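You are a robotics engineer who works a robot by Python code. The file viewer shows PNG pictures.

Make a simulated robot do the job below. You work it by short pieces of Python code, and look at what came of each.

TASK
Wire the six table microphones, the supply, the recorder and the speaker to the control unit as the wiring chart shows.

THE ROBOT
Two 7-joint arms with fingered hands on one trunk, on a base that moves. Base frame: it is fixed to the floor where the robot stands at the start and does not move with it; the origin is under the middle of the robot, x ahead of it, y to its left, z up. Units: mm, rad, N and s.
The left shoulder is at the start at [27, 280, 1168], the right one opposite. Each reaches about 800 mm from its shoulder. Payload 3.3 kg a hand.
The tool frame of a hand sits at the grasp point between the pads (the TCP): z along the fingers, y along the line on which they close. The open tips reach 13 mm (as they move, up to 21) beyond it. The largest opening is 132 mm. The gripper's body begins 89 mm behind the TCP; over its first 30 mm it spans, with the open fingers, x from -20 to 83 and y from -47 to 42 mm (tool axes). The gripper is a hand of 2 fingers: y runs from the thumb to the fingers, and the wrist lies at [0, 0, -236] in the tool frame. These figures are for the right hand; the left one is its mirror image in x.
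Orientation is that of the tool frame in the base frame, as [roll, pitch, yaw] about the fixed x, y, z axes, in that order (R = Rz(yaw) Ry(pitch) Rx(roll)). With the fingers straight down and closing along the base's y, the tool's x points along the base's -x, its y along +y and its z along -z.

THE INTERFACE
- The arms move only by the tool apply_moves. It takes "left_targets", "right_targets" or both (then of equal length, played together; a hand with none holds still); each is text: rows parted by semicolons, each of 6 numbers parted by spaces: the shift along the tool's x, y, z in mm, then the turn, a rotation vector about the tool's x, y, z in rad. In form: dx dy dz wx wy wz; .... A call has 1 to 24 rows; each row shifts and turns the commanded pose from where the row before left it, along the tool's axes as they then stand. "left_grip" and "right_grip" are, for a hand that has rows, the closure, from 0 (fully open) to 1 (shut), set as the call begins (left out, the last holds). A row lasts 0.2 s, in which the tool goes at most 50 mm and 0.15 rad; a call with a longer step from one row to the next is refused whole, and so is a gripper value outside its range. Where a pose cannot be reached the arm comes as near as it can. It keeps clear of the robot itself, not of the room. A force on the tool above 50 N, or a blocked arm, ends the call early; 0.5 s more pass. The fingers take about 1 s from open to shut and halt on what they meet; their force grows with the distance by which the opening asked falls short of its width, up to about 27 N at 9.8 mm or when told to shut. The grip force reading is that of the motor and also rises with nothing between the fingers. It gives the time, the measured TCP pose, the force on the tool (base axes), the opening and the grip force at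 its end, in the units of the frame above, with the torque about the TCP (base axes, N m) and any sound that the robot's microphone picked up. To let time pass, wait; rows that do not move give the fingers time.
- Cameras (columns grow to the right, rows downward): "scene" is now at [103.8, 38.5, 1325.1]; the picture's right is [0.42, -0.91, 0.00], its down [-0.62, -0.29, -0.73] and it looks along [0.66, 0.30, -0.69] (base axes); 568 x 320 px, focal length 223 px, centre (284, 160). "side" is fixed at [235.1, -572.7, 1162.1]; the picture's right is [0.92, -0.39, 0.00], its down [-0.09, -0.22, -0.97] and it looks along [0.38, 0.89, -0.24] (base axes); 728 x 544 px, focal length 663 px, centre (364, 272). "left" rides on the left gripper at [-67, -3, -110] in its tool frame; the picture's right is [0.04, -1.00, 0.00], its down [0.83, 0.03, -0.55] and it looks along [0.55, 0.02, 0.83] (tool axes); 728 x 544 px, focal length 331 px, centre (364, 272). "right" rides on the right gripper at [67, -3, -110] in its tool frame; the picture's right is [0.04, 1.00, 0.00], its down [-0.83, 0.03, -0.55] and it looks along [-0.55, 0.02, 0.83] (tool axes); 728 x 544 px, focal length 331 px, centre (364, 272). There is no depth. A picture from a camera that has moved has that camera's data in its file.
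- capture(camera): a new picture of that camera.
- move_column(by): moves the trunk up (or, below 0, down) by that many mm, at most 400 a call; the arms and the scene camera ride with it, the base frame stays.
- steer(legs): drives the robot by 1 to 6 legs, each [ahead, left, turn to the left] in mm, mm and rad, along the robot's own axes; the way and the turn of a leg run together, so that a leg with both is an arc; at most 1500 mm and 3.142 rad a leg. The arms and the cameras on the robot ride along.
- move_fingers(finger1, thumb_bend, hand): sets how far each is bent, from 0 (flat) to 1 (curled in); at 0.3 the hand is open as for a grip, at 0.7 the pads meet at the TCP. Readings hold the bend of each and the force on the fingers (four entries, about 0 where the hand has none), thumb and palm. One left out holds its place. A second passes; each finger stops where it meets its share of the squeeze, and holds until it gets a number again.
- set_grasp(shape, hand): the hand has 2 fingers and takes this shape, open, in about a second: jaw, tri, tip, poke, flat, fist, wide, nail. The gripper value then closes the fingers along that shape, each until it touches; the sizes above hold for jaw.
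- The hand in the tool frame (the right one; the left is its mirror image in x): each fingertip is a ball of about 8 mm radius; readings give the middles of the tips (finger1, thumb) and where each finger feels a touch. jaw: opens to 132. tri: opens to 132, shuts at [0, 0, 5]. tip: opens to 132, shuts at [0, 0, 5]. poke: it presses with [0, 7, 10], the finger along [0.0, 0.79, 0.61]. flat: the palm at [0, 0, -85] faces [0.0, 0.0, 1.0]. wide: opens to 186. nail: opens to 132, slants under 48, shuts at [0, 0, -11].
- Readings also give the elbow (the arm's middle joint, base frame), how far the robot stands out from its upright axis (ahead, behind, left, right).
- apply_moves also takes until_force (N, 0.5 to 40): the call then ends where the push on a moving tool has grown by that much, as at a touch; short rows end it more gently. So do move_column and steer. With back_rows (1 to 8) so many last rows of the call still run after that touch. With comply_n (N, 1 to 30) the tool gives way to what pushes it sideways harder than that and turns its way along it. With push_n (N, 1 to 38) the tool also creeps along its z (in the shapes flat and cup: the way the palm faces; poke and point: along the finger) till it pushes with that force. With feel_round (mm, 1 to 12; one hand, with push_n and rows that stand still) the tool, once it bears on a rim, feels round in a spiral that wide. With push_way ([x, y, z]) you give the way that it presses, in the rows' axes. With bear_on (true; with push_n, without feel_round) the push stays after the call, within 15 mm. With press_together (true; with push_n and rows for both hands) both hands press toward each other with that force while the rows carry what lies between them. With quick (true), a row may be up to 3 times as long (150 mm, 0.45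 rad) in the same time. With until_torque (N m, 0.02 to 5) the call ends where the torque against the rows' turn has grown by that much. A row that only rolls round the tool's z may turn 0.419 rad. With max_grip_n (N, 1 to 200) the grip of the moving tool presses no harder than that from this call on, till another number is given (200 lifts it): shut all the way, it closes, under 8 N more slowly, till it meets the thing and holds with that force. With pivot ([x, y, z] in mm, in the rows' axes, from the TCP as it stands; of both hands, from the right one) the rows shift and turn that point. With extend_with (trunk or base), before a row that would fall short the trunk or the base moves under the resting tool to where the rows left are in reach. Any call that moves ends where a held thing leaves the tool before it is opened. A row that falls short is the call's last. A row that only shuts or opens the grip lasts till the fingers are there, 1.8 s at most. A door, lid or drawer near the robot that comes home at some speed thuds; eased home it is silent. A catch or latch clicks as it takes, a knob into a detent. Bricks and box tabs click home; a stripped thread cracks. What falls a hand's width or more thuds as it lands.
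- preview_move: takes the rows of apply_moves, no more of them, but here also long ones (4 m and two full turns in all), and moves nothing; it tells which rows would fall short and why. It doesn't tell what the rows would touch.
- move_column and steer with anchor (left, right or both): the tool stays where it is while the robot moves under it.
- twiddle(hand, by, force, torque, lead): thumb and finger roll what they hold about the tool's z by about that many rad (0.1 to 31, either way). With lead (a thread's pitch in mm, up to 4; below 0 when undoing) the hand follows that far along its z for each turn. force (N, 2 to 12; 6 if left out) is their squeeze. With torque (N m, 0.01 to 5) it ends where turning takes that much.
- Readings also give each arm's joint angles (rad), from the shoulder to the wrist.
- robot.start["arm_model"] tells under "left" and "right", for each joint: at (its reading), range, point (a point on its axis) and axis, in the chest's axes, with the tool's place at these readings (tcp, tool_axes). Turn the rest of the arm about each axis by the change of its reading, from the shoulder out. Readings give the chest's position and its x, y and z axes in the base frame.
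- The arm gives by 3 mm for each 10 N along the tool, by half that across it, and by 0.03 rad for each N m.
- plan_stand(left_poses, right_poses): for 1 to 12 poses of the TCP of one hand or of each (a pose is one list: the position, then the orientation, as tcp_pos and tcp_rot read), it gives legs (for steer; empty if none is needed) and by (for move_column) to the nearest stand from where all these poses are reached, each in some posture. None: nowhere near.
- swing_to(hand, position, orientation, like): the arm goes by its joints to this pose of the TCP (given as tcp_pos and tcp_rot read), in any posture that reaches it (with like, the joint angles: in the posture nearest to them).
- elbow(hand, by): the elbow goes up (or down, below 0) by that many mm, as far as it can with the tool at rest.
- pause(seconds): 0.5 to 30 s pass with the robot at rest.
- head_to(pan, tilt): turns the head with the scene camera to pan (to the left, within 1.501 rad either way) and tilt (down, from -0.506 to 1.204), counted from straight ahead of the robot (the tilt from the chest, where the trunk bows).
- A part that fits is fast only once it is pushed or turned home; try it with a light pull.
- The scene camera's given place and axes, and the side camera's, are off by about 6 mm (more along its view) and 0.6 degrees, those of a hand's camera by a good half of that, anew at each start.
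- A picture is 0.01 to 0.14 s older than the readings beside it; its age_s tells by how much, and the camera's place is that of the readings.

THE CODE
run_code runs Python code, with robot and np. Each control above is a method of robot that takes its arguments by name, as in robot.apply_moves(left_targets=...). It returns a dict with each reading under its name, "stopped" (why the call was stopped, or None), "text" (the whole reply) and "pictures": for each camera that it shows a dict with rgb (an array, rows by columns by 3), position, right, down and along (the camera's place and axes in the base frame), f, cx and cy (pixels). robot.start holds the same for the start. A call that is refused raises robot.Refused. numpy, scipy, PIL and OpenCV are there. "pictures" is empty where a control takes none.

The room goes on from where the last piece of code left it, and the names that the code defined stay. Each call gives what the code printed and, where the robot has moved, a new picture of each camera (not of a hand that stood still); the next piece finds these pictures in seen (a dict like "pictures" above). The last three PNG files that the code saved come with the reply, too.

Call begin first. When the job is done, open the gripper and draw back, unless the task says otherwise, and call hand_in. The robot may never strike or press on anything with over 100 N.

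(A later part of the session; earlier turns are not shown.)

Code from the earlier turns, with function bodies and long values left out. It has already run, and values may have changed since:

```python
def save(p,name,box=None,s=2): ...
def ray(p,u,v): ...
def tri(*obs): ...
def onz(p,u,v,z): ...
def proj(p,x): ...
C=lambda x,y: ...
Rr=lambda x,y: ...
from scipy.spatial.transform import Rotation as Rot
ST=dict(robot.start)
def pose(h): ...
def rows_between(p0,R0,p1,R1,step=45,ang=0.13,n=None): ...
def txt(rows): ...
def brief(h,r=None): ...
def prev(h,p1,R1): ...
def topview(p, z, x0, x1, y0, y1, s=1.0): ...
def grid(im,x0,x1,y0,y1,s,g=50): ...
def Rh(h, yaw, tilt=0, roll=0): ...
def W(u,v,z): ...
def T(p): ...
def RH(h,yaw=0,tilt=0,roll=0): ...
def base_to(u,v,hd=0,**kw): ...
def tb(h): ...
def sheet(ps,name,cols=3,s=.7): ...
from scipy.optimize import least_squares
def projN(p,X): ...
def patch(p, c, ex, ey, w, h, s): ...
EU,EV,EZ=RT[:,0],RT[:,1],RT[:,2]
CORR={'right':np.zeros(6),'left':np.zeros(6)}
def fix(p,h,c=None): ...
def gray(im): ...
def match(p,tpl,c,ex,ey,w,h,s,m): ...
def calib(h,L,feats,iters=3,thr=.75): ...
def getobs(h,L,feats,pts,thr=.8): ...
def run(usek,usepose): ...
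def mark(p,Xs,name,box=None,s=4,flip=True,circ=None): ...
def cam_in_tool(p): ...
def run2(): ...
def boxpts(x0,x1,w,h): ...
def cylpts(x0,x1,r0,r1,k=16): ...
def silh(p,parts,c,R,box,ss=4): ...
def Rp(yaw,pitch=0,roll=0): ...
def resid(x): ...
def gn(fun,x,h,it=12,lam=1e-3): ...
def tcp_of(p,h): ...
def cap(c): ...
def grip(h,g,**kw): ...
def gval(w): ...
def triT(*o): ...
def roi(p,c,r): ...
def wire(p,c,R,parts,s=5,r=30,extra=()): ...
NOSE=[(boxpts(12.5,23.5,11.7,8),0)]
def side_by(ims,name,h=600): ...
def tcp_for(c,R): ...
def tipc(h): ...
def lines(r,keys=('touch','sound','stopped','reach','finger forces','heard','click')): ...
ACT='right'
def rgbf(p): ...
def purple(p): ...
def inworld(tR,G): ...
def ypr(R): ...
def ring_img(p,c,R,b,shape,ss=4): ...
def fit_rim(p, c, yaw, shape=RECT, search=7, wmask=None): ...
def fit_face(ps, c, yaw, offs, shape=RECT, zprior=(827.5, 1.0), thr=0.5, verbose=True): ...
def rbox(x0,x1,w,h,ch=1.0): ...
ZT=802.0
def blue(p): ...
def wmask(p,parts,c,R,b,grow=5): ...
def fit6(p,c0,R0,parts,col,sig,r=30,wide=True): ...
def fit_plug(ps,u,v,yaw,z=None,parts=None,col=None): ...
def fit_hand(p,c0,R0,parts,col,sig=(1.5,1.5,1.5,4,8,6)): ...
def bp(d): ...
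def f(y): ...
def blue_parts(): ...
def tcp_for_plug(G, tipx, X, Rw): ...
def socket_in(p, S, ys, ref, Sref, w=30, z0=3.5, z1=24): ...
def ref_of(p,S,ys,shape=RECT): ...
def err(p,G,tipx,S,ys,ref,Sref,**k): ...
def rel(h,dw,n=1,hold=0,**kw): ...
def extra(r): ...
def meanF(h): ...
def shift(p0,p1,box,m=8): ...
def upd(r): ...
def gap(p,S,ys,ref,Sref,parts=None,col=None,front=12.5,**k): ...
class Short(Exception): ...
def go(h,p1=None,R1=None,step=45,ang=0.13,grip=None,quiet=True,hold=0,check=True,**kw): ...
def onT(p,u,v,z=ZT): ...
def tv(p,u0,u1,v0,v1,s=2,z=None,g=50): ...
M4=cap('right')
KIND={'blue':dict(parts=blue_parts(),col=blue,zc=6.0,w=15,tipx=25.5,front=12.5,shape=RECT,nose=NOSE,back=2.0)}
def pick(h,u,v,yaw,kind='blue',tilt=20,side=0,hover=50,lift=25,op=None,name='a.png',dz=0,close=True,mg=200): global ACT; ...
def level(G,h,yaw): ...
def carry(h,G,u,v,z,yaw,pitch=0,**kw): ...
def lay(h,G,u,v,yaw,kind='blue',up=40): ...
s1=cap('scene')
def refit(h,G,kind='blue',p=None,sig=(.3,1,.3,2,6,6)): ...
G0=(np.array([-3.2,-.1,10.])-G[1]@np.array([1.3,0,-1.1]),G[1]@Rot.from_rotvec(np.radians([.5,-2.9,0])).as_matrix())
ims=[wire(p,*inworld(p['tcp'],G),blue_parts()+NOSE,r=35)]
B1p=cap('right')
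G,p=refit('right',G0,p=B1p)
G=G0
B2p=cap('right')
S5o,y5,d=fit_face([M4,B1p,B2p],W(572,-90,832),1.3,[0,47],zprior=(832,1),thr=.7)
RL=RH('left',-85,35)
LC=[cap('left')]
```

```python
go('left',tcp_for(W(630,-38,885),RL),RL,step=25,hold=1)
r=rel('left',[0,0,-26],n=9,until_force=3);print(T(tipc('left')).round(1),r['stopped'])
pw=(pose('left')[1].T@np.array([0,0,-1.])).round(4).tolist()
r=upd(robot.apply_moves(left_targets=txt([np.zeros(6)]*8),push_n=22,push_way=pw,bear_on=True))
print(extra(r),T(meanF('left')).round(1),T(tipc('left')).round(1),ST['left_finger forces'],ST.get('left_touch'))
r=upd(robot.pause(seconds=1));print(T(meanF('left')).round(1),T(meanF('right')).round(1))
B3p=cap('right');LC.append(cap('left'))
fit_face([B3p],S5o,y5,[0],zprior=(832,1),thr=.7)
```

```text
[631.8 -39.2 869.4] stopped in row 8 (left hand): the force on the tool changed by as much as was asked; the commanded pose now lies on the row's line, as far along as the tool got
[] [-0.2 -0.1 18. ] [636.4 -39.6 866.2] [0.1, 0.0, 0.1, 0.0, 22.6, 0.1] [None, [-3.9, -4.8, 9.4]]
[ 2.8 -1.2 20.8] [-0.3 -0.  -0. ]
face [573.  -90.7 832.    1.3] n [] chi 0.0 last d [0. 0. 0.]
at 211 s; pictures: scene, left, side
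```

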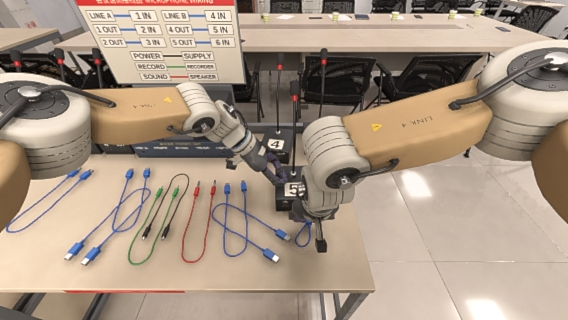

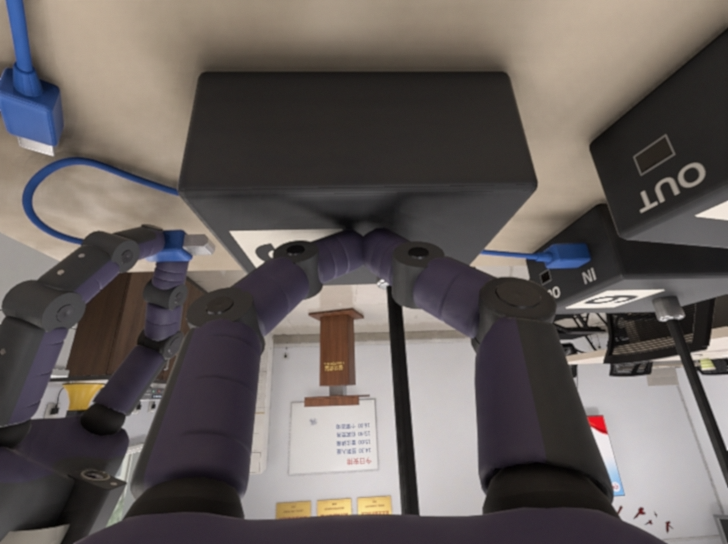

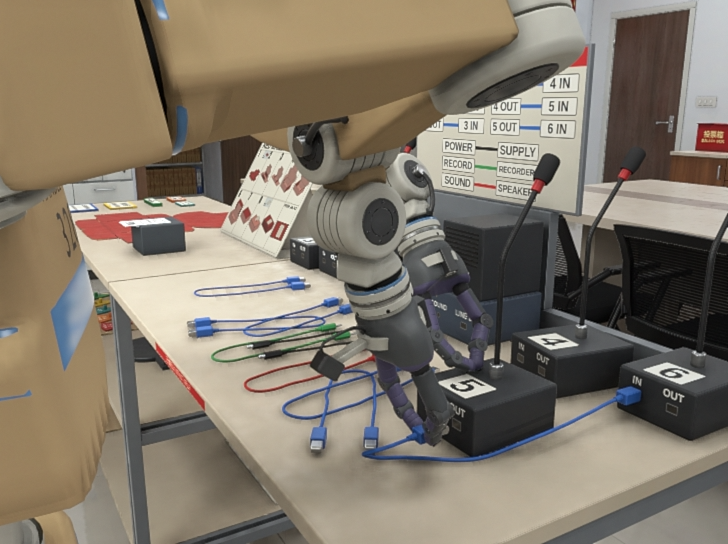

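```python
def align(h,G,S,ys,ref,kind='blue',stand=(6,2.5),lab={},name='a.png',tol=.45):
    global ACT;ACT=h
    K=KIND[kind];Rs=Rp(ys);Sref=ref_of(ref,S,ys,K['shape']);ims=[]
    go(h,*tcp_for_plug(G,K['tipx'],S-Rs[:,0]*stand[0],Rs),step=8,hold=2)
    for so in stand:
        for it in range(4):
            p=cap(h);e,sc,X=err(p,G,K['tipx'],S,ys,ref,Sref,**lab)
            print('align',e.round(1),sc)
            if sc<.6: raise Short('label lost')
            if it==0 and so==stand[0]: ims.append(wire(p,*inworld(p['tcp'],G),K['parts']+K['nose'],r=35,extra=[X]))
            if np.abs(e[1:]).max()<tol and abs(e[0]+so)<1.5: break
            if it==3: break
            rel(h,Rs@np.array([(-so-e[0])*.8,-e[1]*.85,-e[2]*.85]),1,2)
    ims.append(wire(p,*inworld(p['tcp'],G),K['parts']+K['nose'],r=35,extra=[X]));side_by(ims,name)
    return dict(h=h,G=G,S=S,ys=ys,ref=ref,Sref=Sref,kind=kind,lab=lab,e=e,ims=ims)
def push(J,Fmax=19,miss=5.5,after=2,maxd=None,name='a.png',stp=1.5):
    h=J['h'];K=KIND[J['kind']];Rs=Rp(J['ys']);nose=K['tipx']-K['front'];maxd=maxd or nose+9
    dep=lambda: (Rs.T@(inworld(pose(h),J['G'])[0]+inworld(pose(h),J['G'])[1][:,0]*K['tipx']-J['S']))[0]
    snap=False;cnt=0;F=np.zeros(3);log=[];why='steps'
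    for k in range(45):
        lat=np.clip(np.where(np.abs(F[1:])>1.5,F[1:]*.12,0),-.5,.5) if dep()>4 else np.zeros(2)
        r=rel(h,Rs@np.r_[stp if -F[0]<9 else 1.0,lat],1,3);F=Rs.T@meanF(h);d=dep();log.append('%.1f:%s'%(d,F.round(0).astype(int).tolist()))
        if r.get('heard'): snap=True;log.append('<'+str(r['heard'])+'>')
        if snap:
            cnt+=1
            if cnt>after: why='snap';break
        if d<4.5 and -F[0]>miss: why='miss';break
        if -F[0]>Fmax: why='force';break
        if d>maxd: why='depth';break
    print(' '.join(log));print('end:',why,'snap',snap)
    p=cap(h);J['ims']=J['ims'][-1:]+[wire(p,*inworld(p['tcp'],J['G']),K['parts']+K['nose'],r=35)];side_by(J['ims'],name)
    return snap,why
def unload(J,pull=2.5):
    h=J['h'];Rs=Rp(J['ys']);log=[]
    for k in range(20):
        F=Rs.T@meanF(h);log.append(F.round(0).astype(int).tolist())
        if F[0]>pull-.3: break
        lat=np.clip(np.where(np.abs(F[1:])>1.2,F[1:]*.2,0),-.9,.9)
        rel(h,Rs@np.r_[-2.5 if F[0]<-6 else -.8,lat],1,3)
    print('unload',log)
def release(J,up=35,name='b.png',op=None):
    h=J['h'];K=KIND[J['kind']]
    grip(h,gval(op or K['w']+9));upd(robot.pause(seconds=.5))
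    p0,R0=pose(h);go(h,p0-R0[:,2]*up,R0,step=10,hold=2,check=False)
    p=cap(h);lab=dict(J['lab']);lab['z0']=max(lab.get('z0',0),8)
    try:
        g=gap(p,J['S'],J['ys'],J['ref'],J['Sref'],K['parts'],K['col'],K['front'],**lab);print('gap',g[:4])
        side_by([wire(p,g[4],g[5],K['parts'],r=35,extra=[g[6]]),mark(p,[],None,roi(p,g[4],35),5)],name)
    except Exception as ex: print('gap failed',ex)
J=align('right',G,S5o,y5,M4)
```

```text
align [-5.1  2.5  0.5] 0.99
align [-7.7  0.2  1.4] 0.98
align [-4.6  0.1 -1.8] 0.98
align [-6.  -0.5  1.8] 0.98
align [-6.  -0.5  1.8] 0.98
align [-2.  -0.2 -1.4] 0.97
align [-3.8  0.1  0.5] 0.98
align [-2.7  0.3 -0.9] 0.98
at 218 s; pictures: scene, right, side, a.png
```

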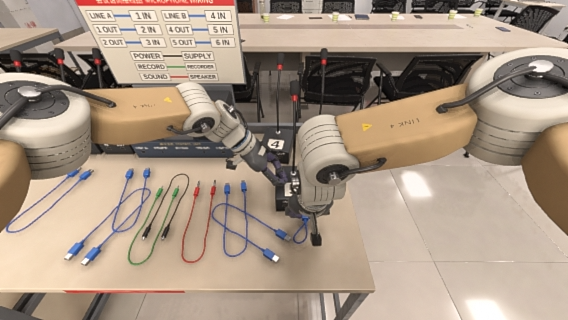

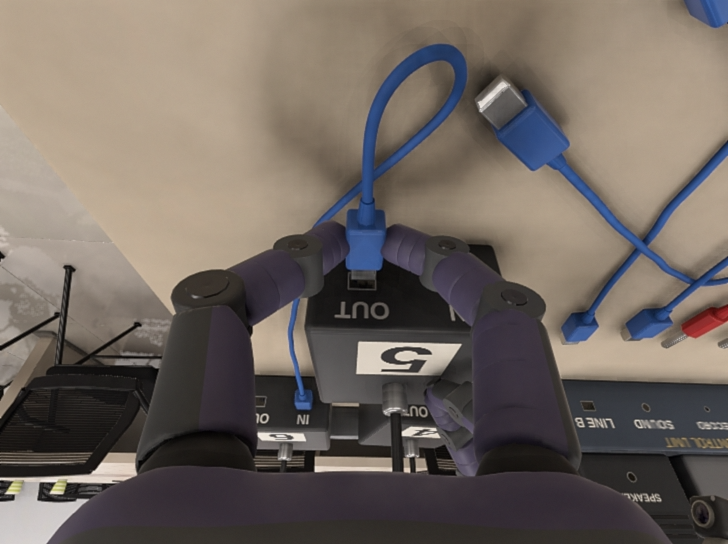

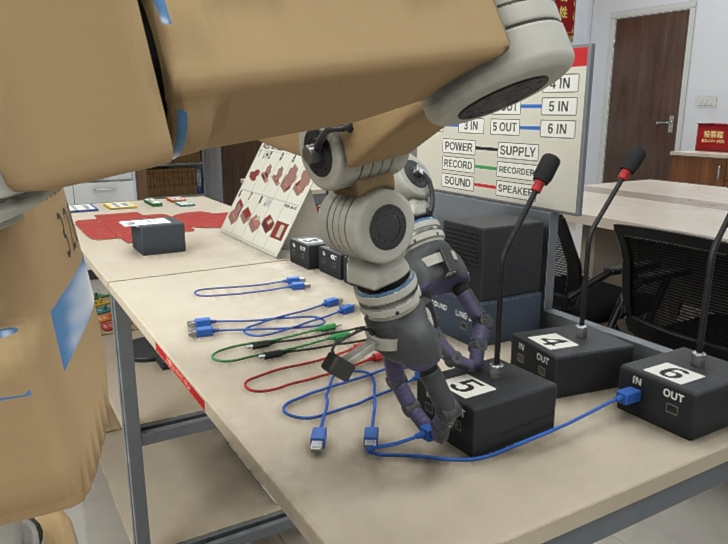

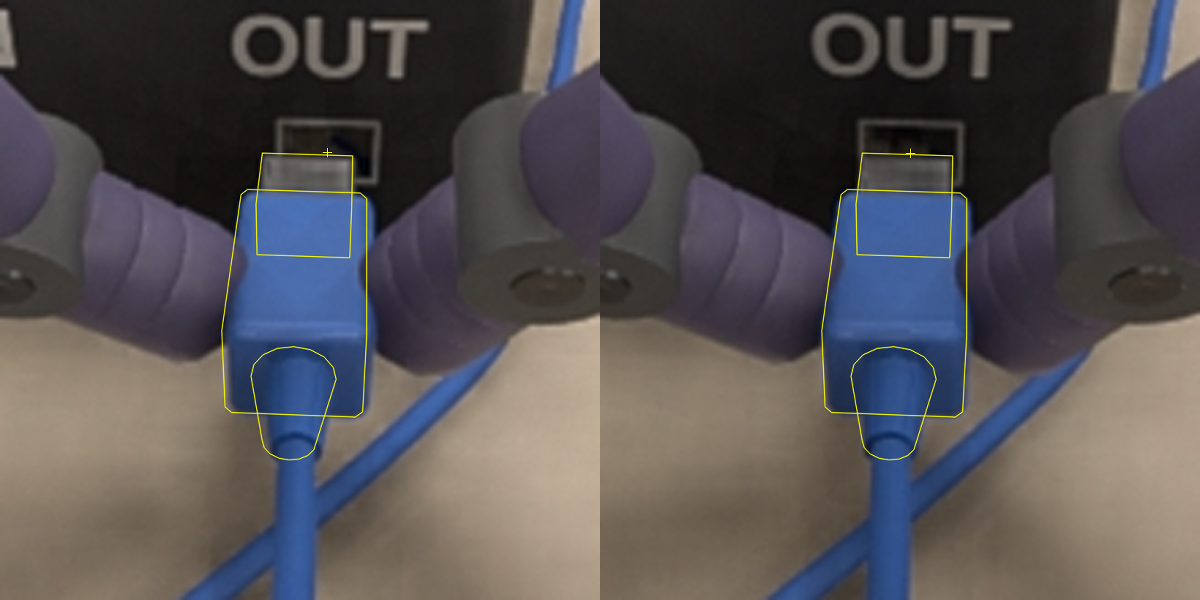

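```python
def err(p,G,tipx,S,ys,ref,Sref,**k):
    X,sc=socket_in(p,S,ys,ref,Sref,**k);c,R=inworld(p['tcp'],G)
    if X is None: return np.zeros(3),0,S
    d=X-p['position'];d/=np.linalg.norm(d);X=X+d*((S-X)@d)     # point of the sight line nearest to the known place
    return Rp(ys).T@(c+R[:,0]*tipx-X),sc,X
sd0=cap('side')
snap,why=push(J)
sd=cap('side');print('mic5 shift',shift(sd0,sd,(490,385,560,430)),T(meanF('left')).round(1))
```

```text
HEARD snap t 233.8
-1.3:[0, 0, 0] -0.4:[0, 0, 0] 1.5:[0, 0, 0] 2.0:[0, 0, 0] 5.5:[-2, 0, 0] 5.5:[-2, 0, 0] 7.6:[-2, 0, 0] 8.1:[-4, -1, 0] 8.6:[-4, 0, 0] 9.3:[-6, -1, 0] 10.6:[-9, -1, 0] 11.0:[-11, -1, -1] 12.0:[-13, -2, -1] 11.8:[-12, -2, -1] 13.0:[-10, -1, -1] 13.2:[-11, -2, -2] 17.3:[-10, -2, -2] <snap> 17.4:[-11, -1, -2] 17.7:[-13, -1, 0]
end: snap snap True
mic5 shift (0.0, -0.25, 0.99) [ 3.4 -1.3 22.4]
at 236 s; pictures: scene, right, side, a.png
```

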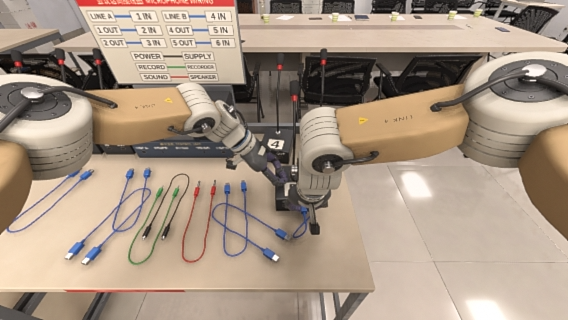

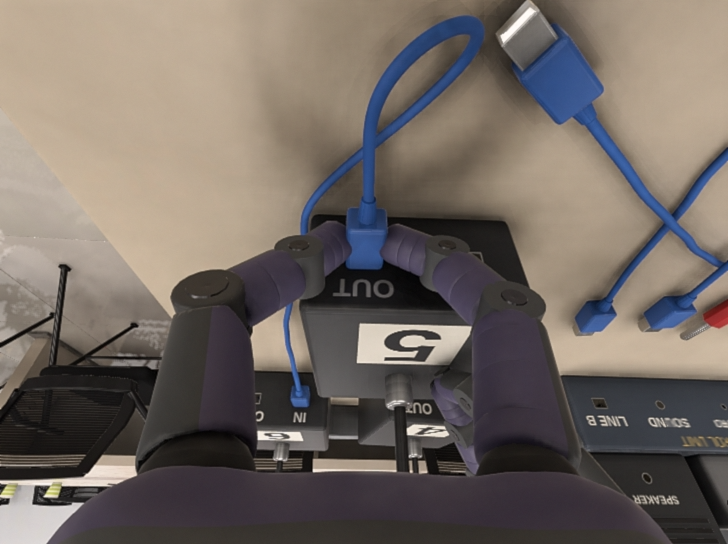

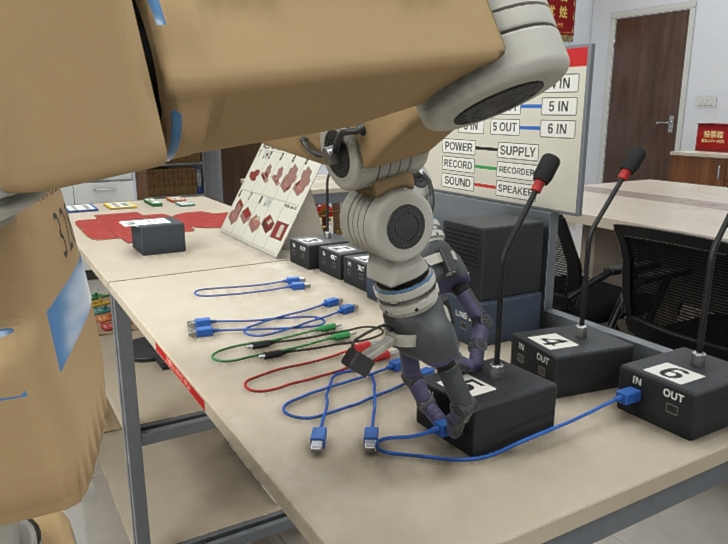

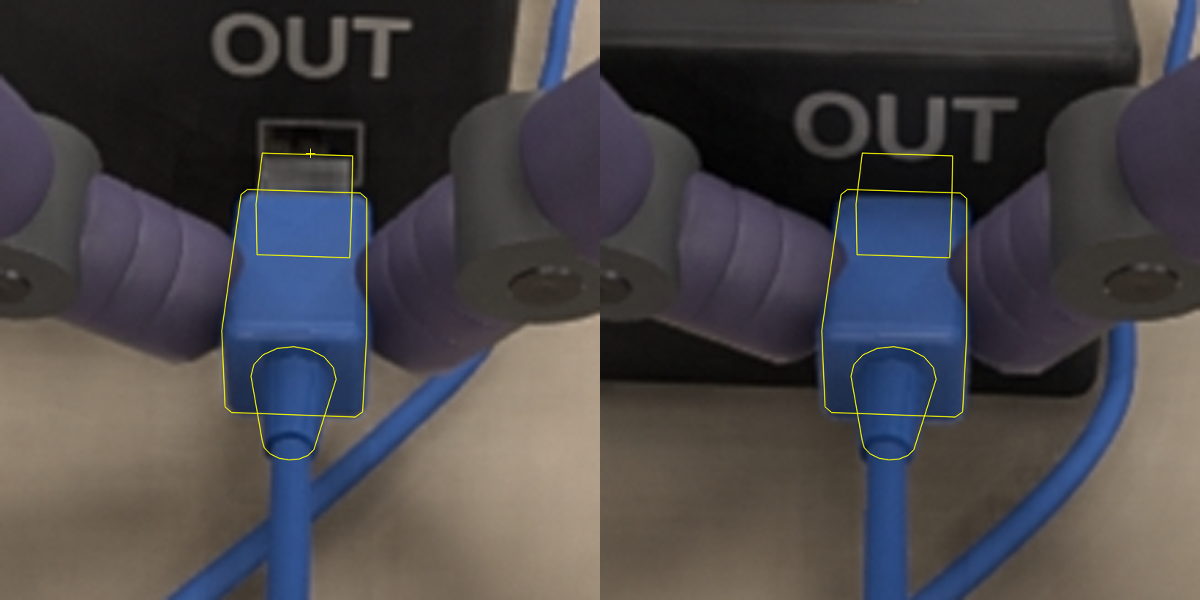

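```python
unload(J);release(J)
p0,R0=pose('left');go('left',p0+[0,0,25]-R0[:,2]*40,R0,step=15,check=False)
go('right',W(500,-200,920),RH('right',0,10),quiet=False)
go('right',W(430,-330,960),RH('right',0,0),quiet=False)
```

```text
unload [[-13, -1, 0], [-10, 0, -2], [-4, 0, -2], [-1, 1, 0], [0, 1, 0], [3, 0, -1]]
gap (np.float64(-1.4), array([ 1.4, -0.1,  0. ,  0. ,  0. ,  0.7]), 0.92, 0.069)
left t 244.3 pos [630.8  47.5 872.7] rot [-3.132, -0.614, -1.359] F [-0.9, 0.0, 1.2] open 2.0 gf 0.1 STOP stopped in row 3 (left hand): the held thing left the tool; the commanded pose is now the measured one
Traceback (most recent call last):
  File "code42", line 3, in <module>
    p0,R0=pose('left');go('left',p0+[0,0,25]-R0[:,2]*40,R0,step=15,check=False)
                       ~~^^^^^^^^^^^^^^^^^^^^^^^^^^^^^^^^^^^^^^^^^^^^^^^^^^^^^^
  File "code29", line 16, in go
    if r['stopped'] and 'until_force' not in kw: brief(h); raise Short(r['stopped'])
                                                           ^^^^^^^^^^^^^^^^^^^^^^^^^
Short: stopped in row 3 (left hand): the held thing left the tool; the commanded pose is now the measured one
at 244 s; pictures: scene, right, left, side, b.png
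```

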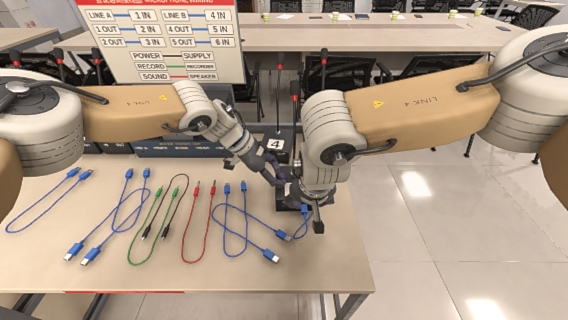

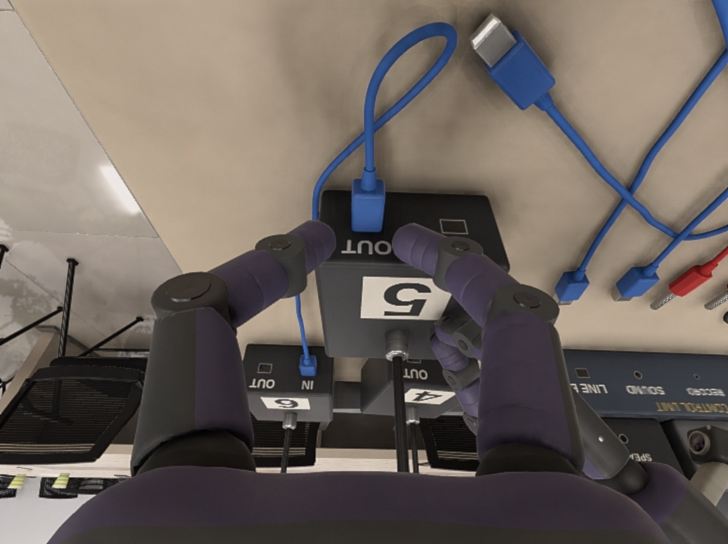

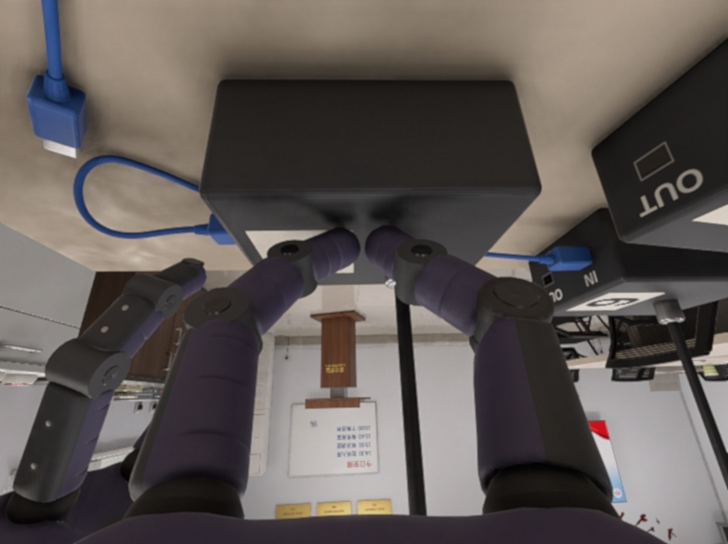

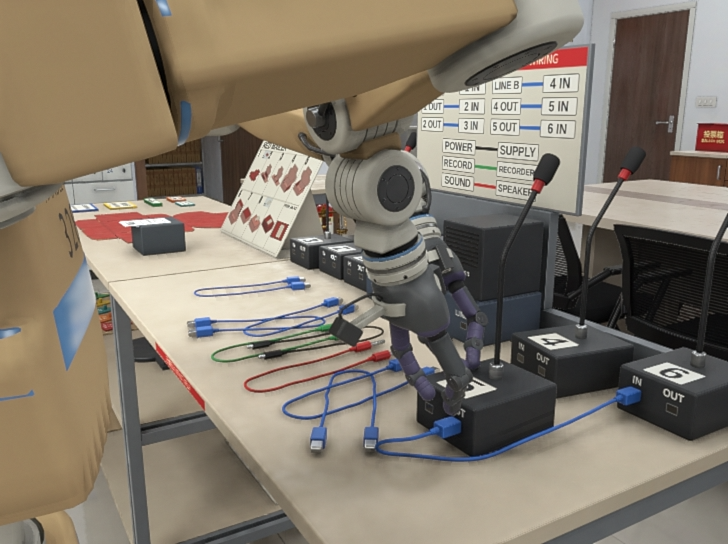

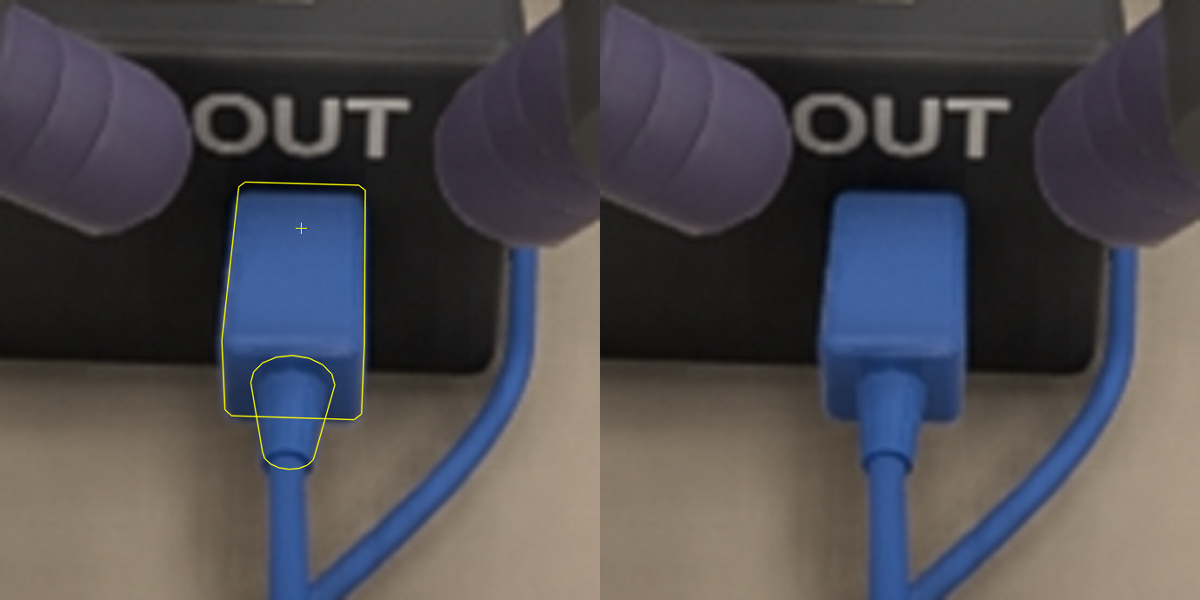

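```python
p0,R0=pose('left');go('left',p0+[0,0,20]-R0[:,2]*50,R0,step=15,check=False)
go('right',W(500,-200,920),RH('right',0,10),quiet=False)
go('right',W(430,-380,960),RH('right',0,0),quiet=False)
go('left',W(560,60,940),RH('left',-70,25),grip=0.0,hold=3)
L2=[cap('left')]
for (u,v,z,yw,tl,ro) in [(490,50,890,-50,25,0),(490,20,880,-20,25,0),(490,10,860,0,30,0),(450,20,900,0,0,0),(470,20,900,25,15,12),(480,60,900,50,15,0),(480,40,900,-15,15,-15),(470,60,900,-90,10,0),(480,80,900,-125,15,0)]:
    try: go('left',W(u,v,z),RH('left',yw,tl,ro),hold=3)
    except Short as ex: print('skip',(u,v,z,yw,tl),str(ex)[:160]);continue
    L2.append(cap('left'))
sheet(L2,'a.png',4,.55);tb('left')
```

```text
right T [ 498.2 -200.2  922. ] F [-1.4 -0.5 -1.1] J [2.063, 0.335, -1.941, 1.986, -1.208, 0.133, 1.627]
right T [ 434.7 -377.   961.1] F [ 0.6  0.2 -0.6] J [2.374, 0.871, -2.164, 2.166, -1.337, 0.398, 1.199]
skip (470, 20, 900, 25, 15) left hand would fall short: row 7 (row 7: the arm would meet the robot's body; short by 2.0 mm and 0.07 rad; the last pose is in reach with the trunk moved by -
left T [480.3  80.8 901.3] F [-0.1  0.  -0.1] J [2.114, 0.274, -2.248, 1.763, -0.735, 0.546, -0.644]
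at 267 s; pictures: scene, right, left, side, a.png
```

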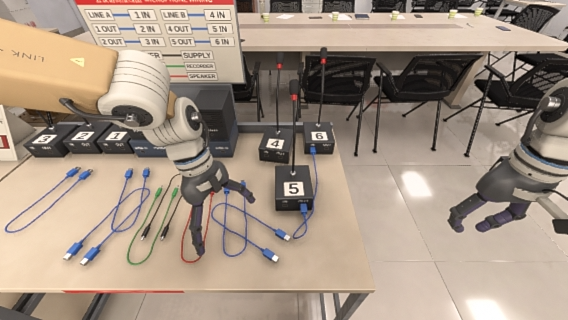

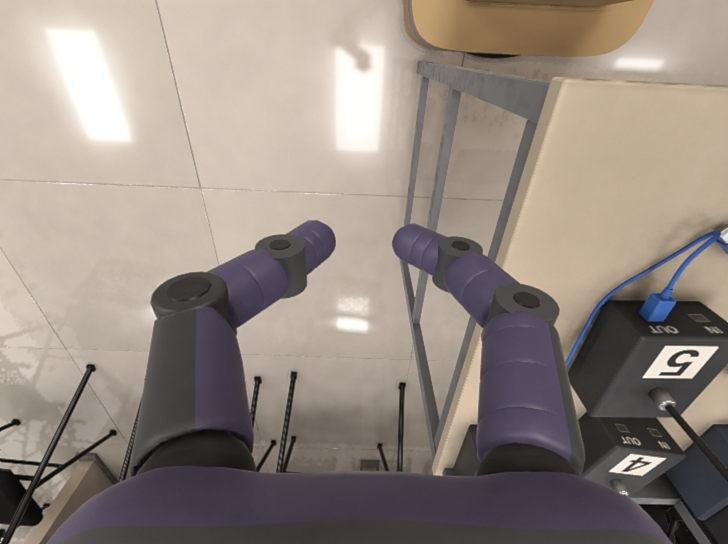

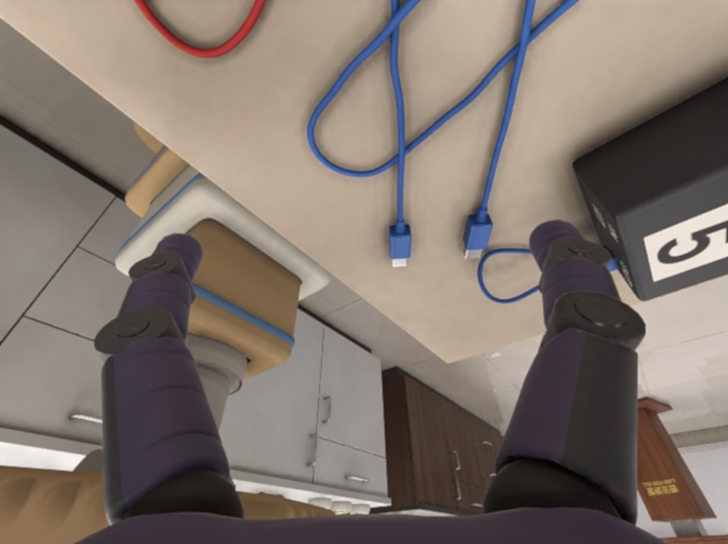

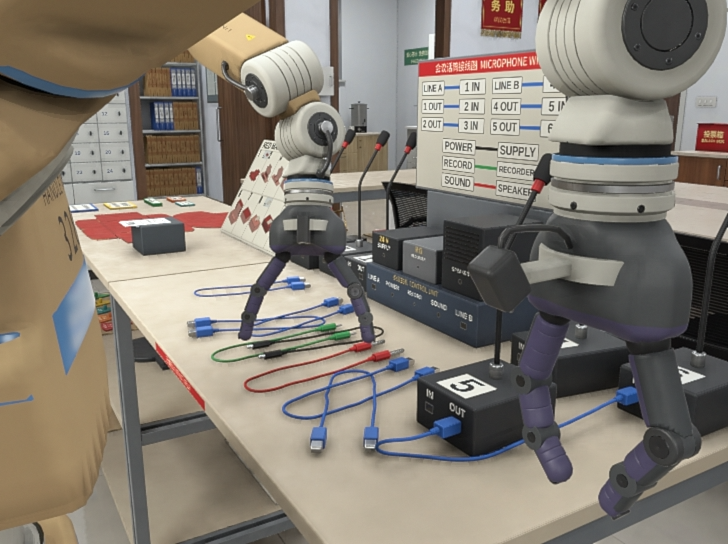

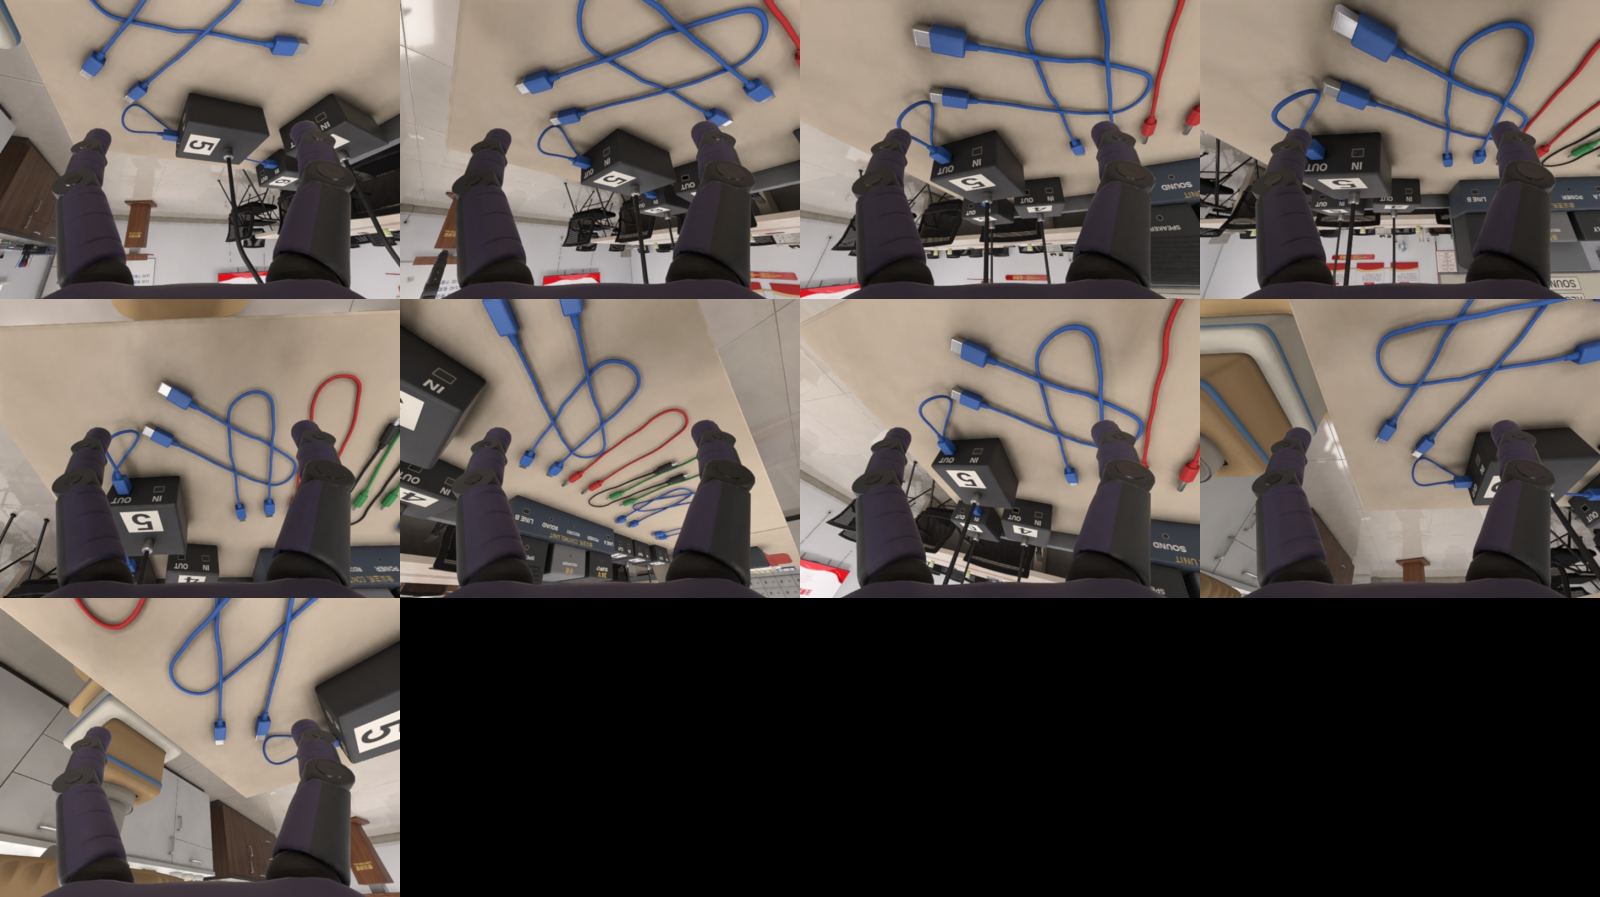

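```python
R4=Rp(-9)
feats2=[(W(590,-65,859),-EV,-EU,50,46,4),(W(572.5,-43,838),-EV,-EZ,24,32,3),(W(766,17,838),-R4[:,1],-EZ,24,32,2),(W(790,166.5,838),-EV,-EZ,46,34,3),(W(494.6,52.6,804),-EV,-EU,26,26,4),(W(569.7,65.4,804),-EV,-EU,26,26,4),(W(517,111,804),-EV,-EU,26,26,4),(W(445,80,804),-EV,-EU,44,26,4)]
pts2=calib('left',L2,feats2)
obs2=getobs('left',L2,feats2,pts2)
grip('left',0.88);upd(robot.pause(seconds=.7));pl_=cap('left');print(ST['left_fingertips'])
mark(pl_,[pl_['tcp'][0]+pl_['tcp'][1]@np.array(t) for t in pl_['tips']],'a.png',(284,200,444,300),8,circ=8,flip=False);
```

```text
0 53 rms 1.03 corr [-0.66  3.39  1.94] [-0.16  0.49 -0.61]
1 53 rms 0.99 corr [-0.59  3.31  2.06] [-0.16  0.48 -0.61]
2 53 rms 0.96 corr [-0.59  3.44  1.9 ] [-0.15  0.5  -0.62]
sd [0.7853 1.1201 0.7248 0.0036 0.0036 0.0024]
0 [594.2 -63.  859.9] [0, 1, 2, 3, 4, 6, 8]
1 [572.9 -42.3 841.7] [1, 2, 3, 4, 5, 6, 7]
2 [767.4  21.2 843.5] [0, 2, 3, 4, 5, 6]
3 [786.5 167.8 841.1] [3, 5]
4 [498.7  53.3 805.2] [0, 1, 2, 3, 4, 5, 6, 7, 8]
5 [570.9  66.7 806.1] [0, 1, 2, 3, 4, 5, 6, 7, 8]
6 [516.2 110.1 806.7] [1, 2, 3, 4, 5, 6, 7, 8]
7 [446.5  78.1 803.8] [4, 5, 6, 7, 8]
view 0 [-0.71 -0.36] [0.69 0.49]
view 1 [-1.5   0.38] [1.15 0.3 ]
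view 2 [ 1.09 -0.14] [1.08 0.76]
view 3 [-0.44 -0.47] [0.49 0.44]
view 4 [-0.46 -0.56] [0.4 0.4]
view 5 [0.5  0.77] [0.5  1.16]
view 6 [0.1  0.87] [0.67 0.58]
view 7 [0.45 0.01] [0.48 0.27]
view 8 [ 0.58 -0.35] [1.1  0.91]
[[-0.2, 16.6, 5.5], [-0.4, -16.4, 4.8]]
at 270 s; pictures: scene, left, side, a.png
```

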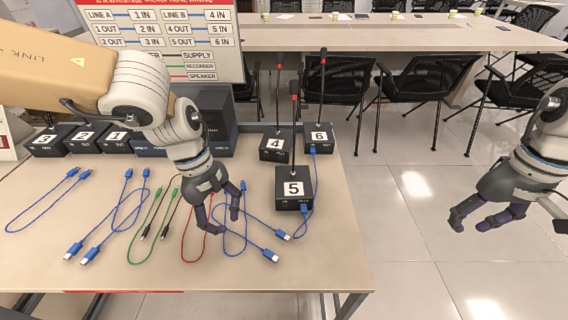

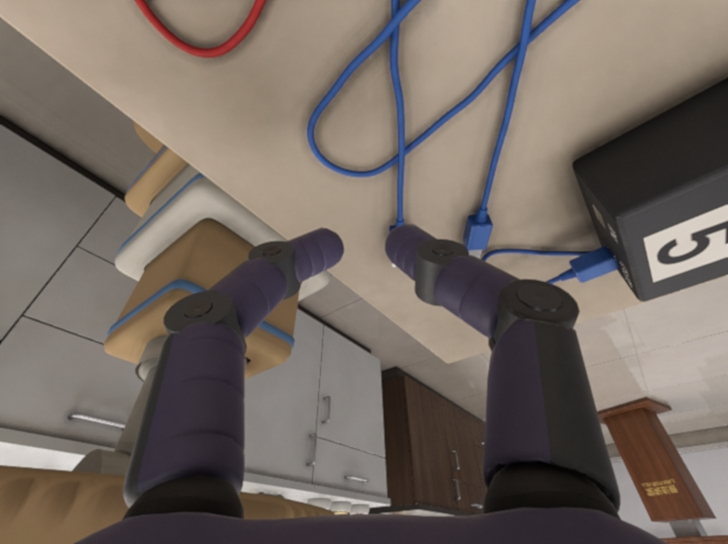

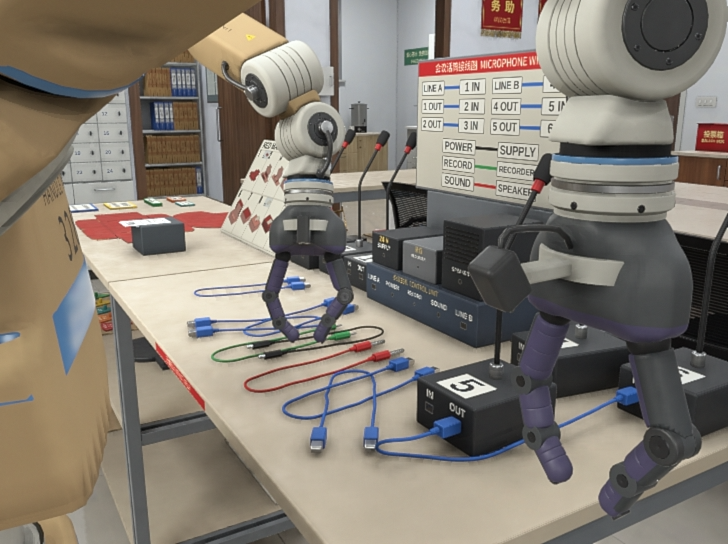

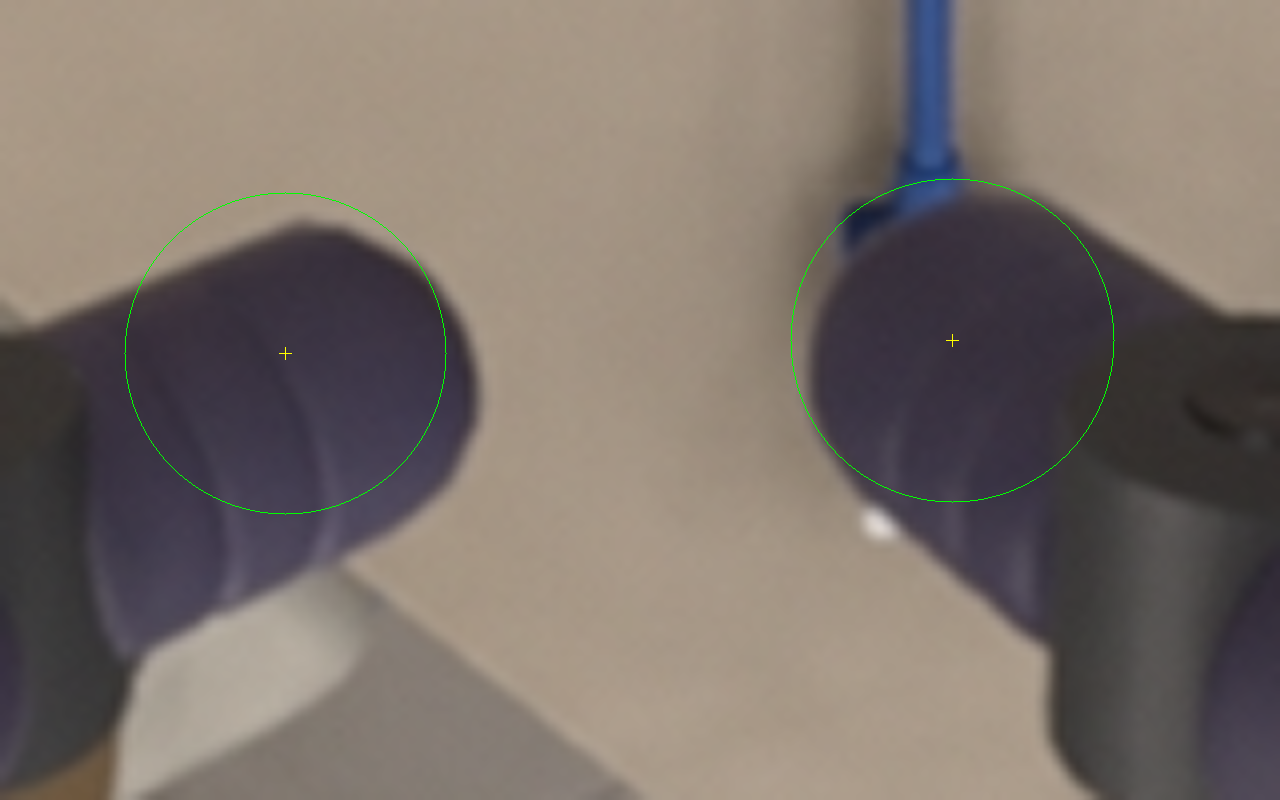

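```python
def ba(h,L,obs,pts,pj,tipobs,tip):
    n=len(pts)
    def res(x):
        out=[]
        Lx=[fix(p,h,x[:6]+x[6+3*n+6*i:12+3*n+6*i]) for i,p in enumerate(L)]
        for i,j,uv in obs: out.append((proj(Lx[i],x[6+3*j:9+3*j])-uv)/.35)
        q=fix(pj,h,x[:6])
        out+=[x[:3]/4,x[3:6]/.007,(x[6+3*n:].reshape(-1,6)/np.array([.6,.6,.6,.002,.002,.002])).ravel(),(proj(q,pj['tcp'][0]+pj['tcp'][1]@np.array(tip))-tipobs)/np.array([.6,1.0])]
        return np.concatenate(out)
    s=least_squares(res,np.r_[CORR[h],np.concatenate(pts),np.zeros(6*len(L))],x_scale='jac',loss='soft_l1',f_scale=2)
    print((s.fun[:2*len(obs)]*.35).std().round(2),s.x[:3].round(2),np.degrees(s.x[3:6]).round(2),s.fun[-2:])
    print([T(q).round(1).tolist() for q in s.x[6:6+3*n].reshape(-1,3)])
    return s
s5=ba('left',L2,obs2,pts2,pl_,np.array([364.75,246.4]),[0,-.1,5])
CORR['left']=s5.x[:6].copy()
L2=[fix(p,'left') for p in L2]
print([fit_plug([L2[i]],446,-3,-123) for i in(2,4,6,7,8)])
print(fit_face([L2[2],L2[3],L2[4]],W(573,-43.7,832),1.3,[0],zprior=(832,5)))
p=L2[8];b=roi(p,W(446,-3,808),60)
side_by([wire(p,W(446,-3,808),Rp(-123),blue_parts(),r=60),np.repeat((blue(p)[b[1]:b[3],b[0]:b[2]]*255).astype('uint8')[::-1,::-1,None],3,2),np.repeat((purple(pl_)*255).astype('uint8')[::-1,::-1,None],3,2)],'a.png',450)
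```

```text
0.64 [-1.24  2.61  0.46] [-0.24  0.44 -0.55] [-1.94561098 -0.33129387]
[[595.1, -65.5, 858.7], [573.4, -44.2, 840.2], [769.9, 20.8, 843.4], [792.3, 169.1, 839.5], [498.5, 53.0, 803.4], [571.5, 66.5, 804.2], [515.5, 109.9, 804.3], [445.6, 77.5, 802.6]]
[(array([ 453.18,   -4.55, -123.3 ,  808.  ]), 0.057), (array([ 453.81,   -3.76, -122.3 ,  808.  ]), 0.087), (array([ 451.7 ,   -4.68, -122.8 ,  808.  ]), 0.062), (array([ 451.85,   -4.73, -120.9 ,  808.  ]), 0.072), (array([ 452.63,   -3.7 , -121.  ,  808.  ]), 0.066)]
face [573.5 -41.2 831.7   1.3] n [0.91, 0.91, 0.89] chi 0.3 last d [ 0.3 -0.1  0.3]
(array([574.09843444,  32.04502048, 831.71572763]), np.float64(1.300000000000014), array([ 0.29460028, -0.03865602,  0.32453366]))
at 270 s; pictures: a.png
```

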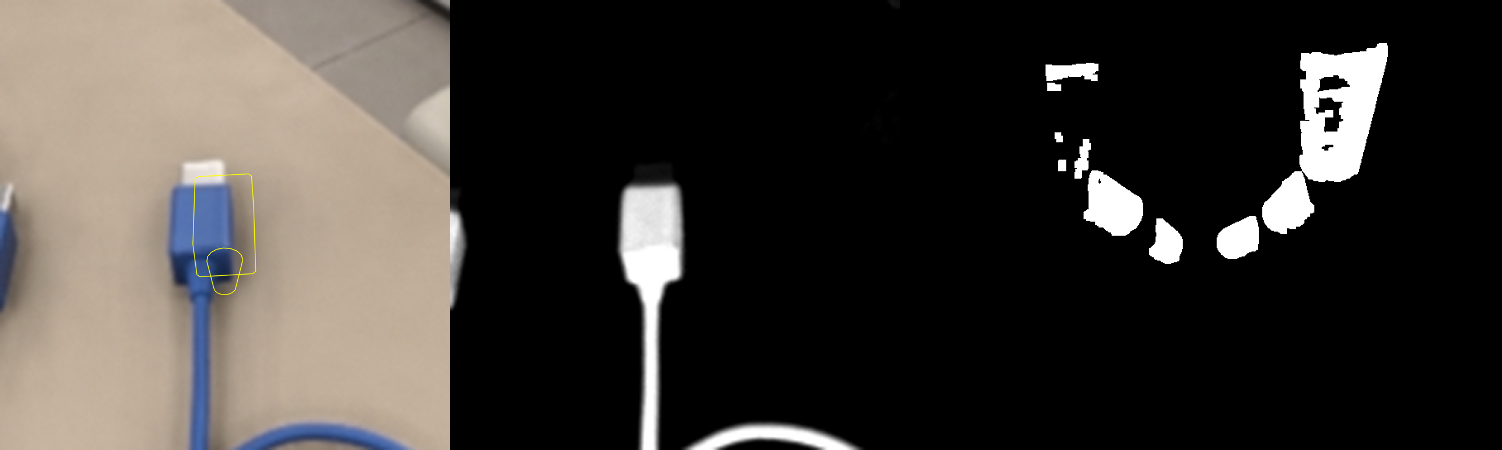

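```python
LAST={}
def pick(h,u,v,yaw,kind='blue',tilt=20,side=0,hover=50,lift=25,op=None,name='a.png',dz=0,close=True,mg=200,back=None):
    global ACT;ACT=h
    K=KIND[kind];op=op or K['w']+11;z=ZT+K['zc']+dz;back=K['back'] if back is None else back
    fp=lambda p,x: fit_plug([p],x[0],x[1],x[2],z,K['parts'],K['col'])
    x=np.array([u,v,yaw],float)
    def tgt(x,up): 
        Rg=RH(h,x[2],tilt);return tcp_for(W(x[0],x[1],ZT+8+up)+Rp(x[2])@np.array([-back,side,0]),Rg),Rg
    go(h,*tgt(x,hover),grip=gval(op),hold=4,step=35)
    p=cap(h);x1,e=fp(p,x);print('fit1',x1,e);ims=[wire(p,W(x1[0],x1[1],z),Rp(x1[2]),K['parts']+K['nose'],r=45)]
    if e>K.get('emax',.13) or np.hypot(*(x1[:2]-x[:2]))>20: side_by(ims,name);raise Short('bad plug fit')
    go(h,*tgt(x1,16),hold=3,step=15)
    p=cap(h);x2,e=fp(p,x1);print('fit2',x2,e)
    if e>K.get('emax',.13): side_by(ims,name);raise Short('bad plug fit')
    t,Rg=tgt(x2,0);t0=p['tcp'][0];d=t-t0
    go(h,pose(h)[0]+[d[0],d[1],0],Rg,hold=1)
    r=rel(h,[0,0,d[2]-3.5],n=int(abs(d[2]-3.5)/2.5),until_force=2.5)
    zt=tipc(h)[2];print('down: tip z',zt.round(1),bool(r['stopped']),ST.get(h+'_touch'))
    p=cap(h);t,Rt=p['tcp']
    ztab=(t+Rt[:,2]*5)[2]-8.5 if (r['stopped'] or ST.get(h+'_touch')) and zt<ZT+11 else ZT   # table height as this reading has it
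    z=ztab+K['zc']+dz
    x3,e=fp(p,x2);G0=(Rt.T@(W(x3[0],x3[1],z)-t),Rt.T@Rp(x3[2]))
    off=Rp(x3[2]).T@(t+Rt[:,2]*5-W(x3[0],x3[1],z));print('fit3',x3,e,'tips-plug',off.round(1))
    ims.append(wire(p,W(x3[0],x3[1],z),Rp(x3[2]),K['parts']+K['nose'],r=35))
    LAST.update(p=p,G0=G0,off=off,x=x3,ims=ims,h=h,kind=kind)
    if zt>ZT+11 or abs(off[1])>(op-K['w'])/2 or abs(off[0]+back)>4 or not close:
        side_by(ims,name)
        if not close: return G0
        raise Short('not well placed')
    return closeup(lift,mg,name)
def closeup(lift=25,mg=200,name='a.png'):
    h=LAST['h'];K=KIND[LAST['kind']];G0=LAST['G0'];off=LAST['off'];ims=LAST['ims']
    if abs(off[1])>1: rel(h,Rp(LAST['x'][2])[:,1]*-off[1]*.8,1,1)
    G0=(G0[0]*[1,0,1]+[0,-.2,0],G0[1])
    grip(h,1.0,max_grip_n=mg);upd(robot.pause(seconds=.6))
    go(h,pose(h)[0]+[0,0,lift],None,step=8,hold=2,check=False)
    G,p=refit(h,G0,LAST['kind'],sig=(0,1.5,0,0,0,6));c,R=inworld(p['tcp'],G)
    print('held',G[0].round(1),G[2:],'ypr',ypr(R),'open',ST[h+'_opening'],'gf',ST[h+'_gripper_force'])
    ims.append(wire(p,c,R,K['parts']+K['nose'],r=35));side_by(ims,name,520)
    LAST['G']=G
    return G
G=pick('left',452.5,-4,-122,lift=30)
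carry('left',G,465,0,842,-80,step=20,ang=.1,hold=1);tb('left')
```

```text
fit1 [ 450.46   -3.6  -122.6   808.  ] 0.042
fit2 [ 453.24   -4.26 -122.8   808.  ] 0.053
down: tip z 809.4 True [None, [-5.5, -24.1, 13.9]]
fit3 [ 451.43   -2.83 -122.5   808.05] 0.076 tips-plug [-2.   0.5  2.5]
held [1.  0.7 8. ] (array([ 0. , -0.9,  0. ,  0. ,  0. ,  0.2]), 0.08) ypr [-1.223e+02 -1.000e-01  1.000e-01] open 13.0 gf 12.7
left T [463.6   3.5 850. ] F [-0.  -0.2 -0.2] J [1.843, 0.244, -2.042, 1.908, -0.766, 0.003, 0.237]
at 280 s; pictures: scene, left, side, a.png
```

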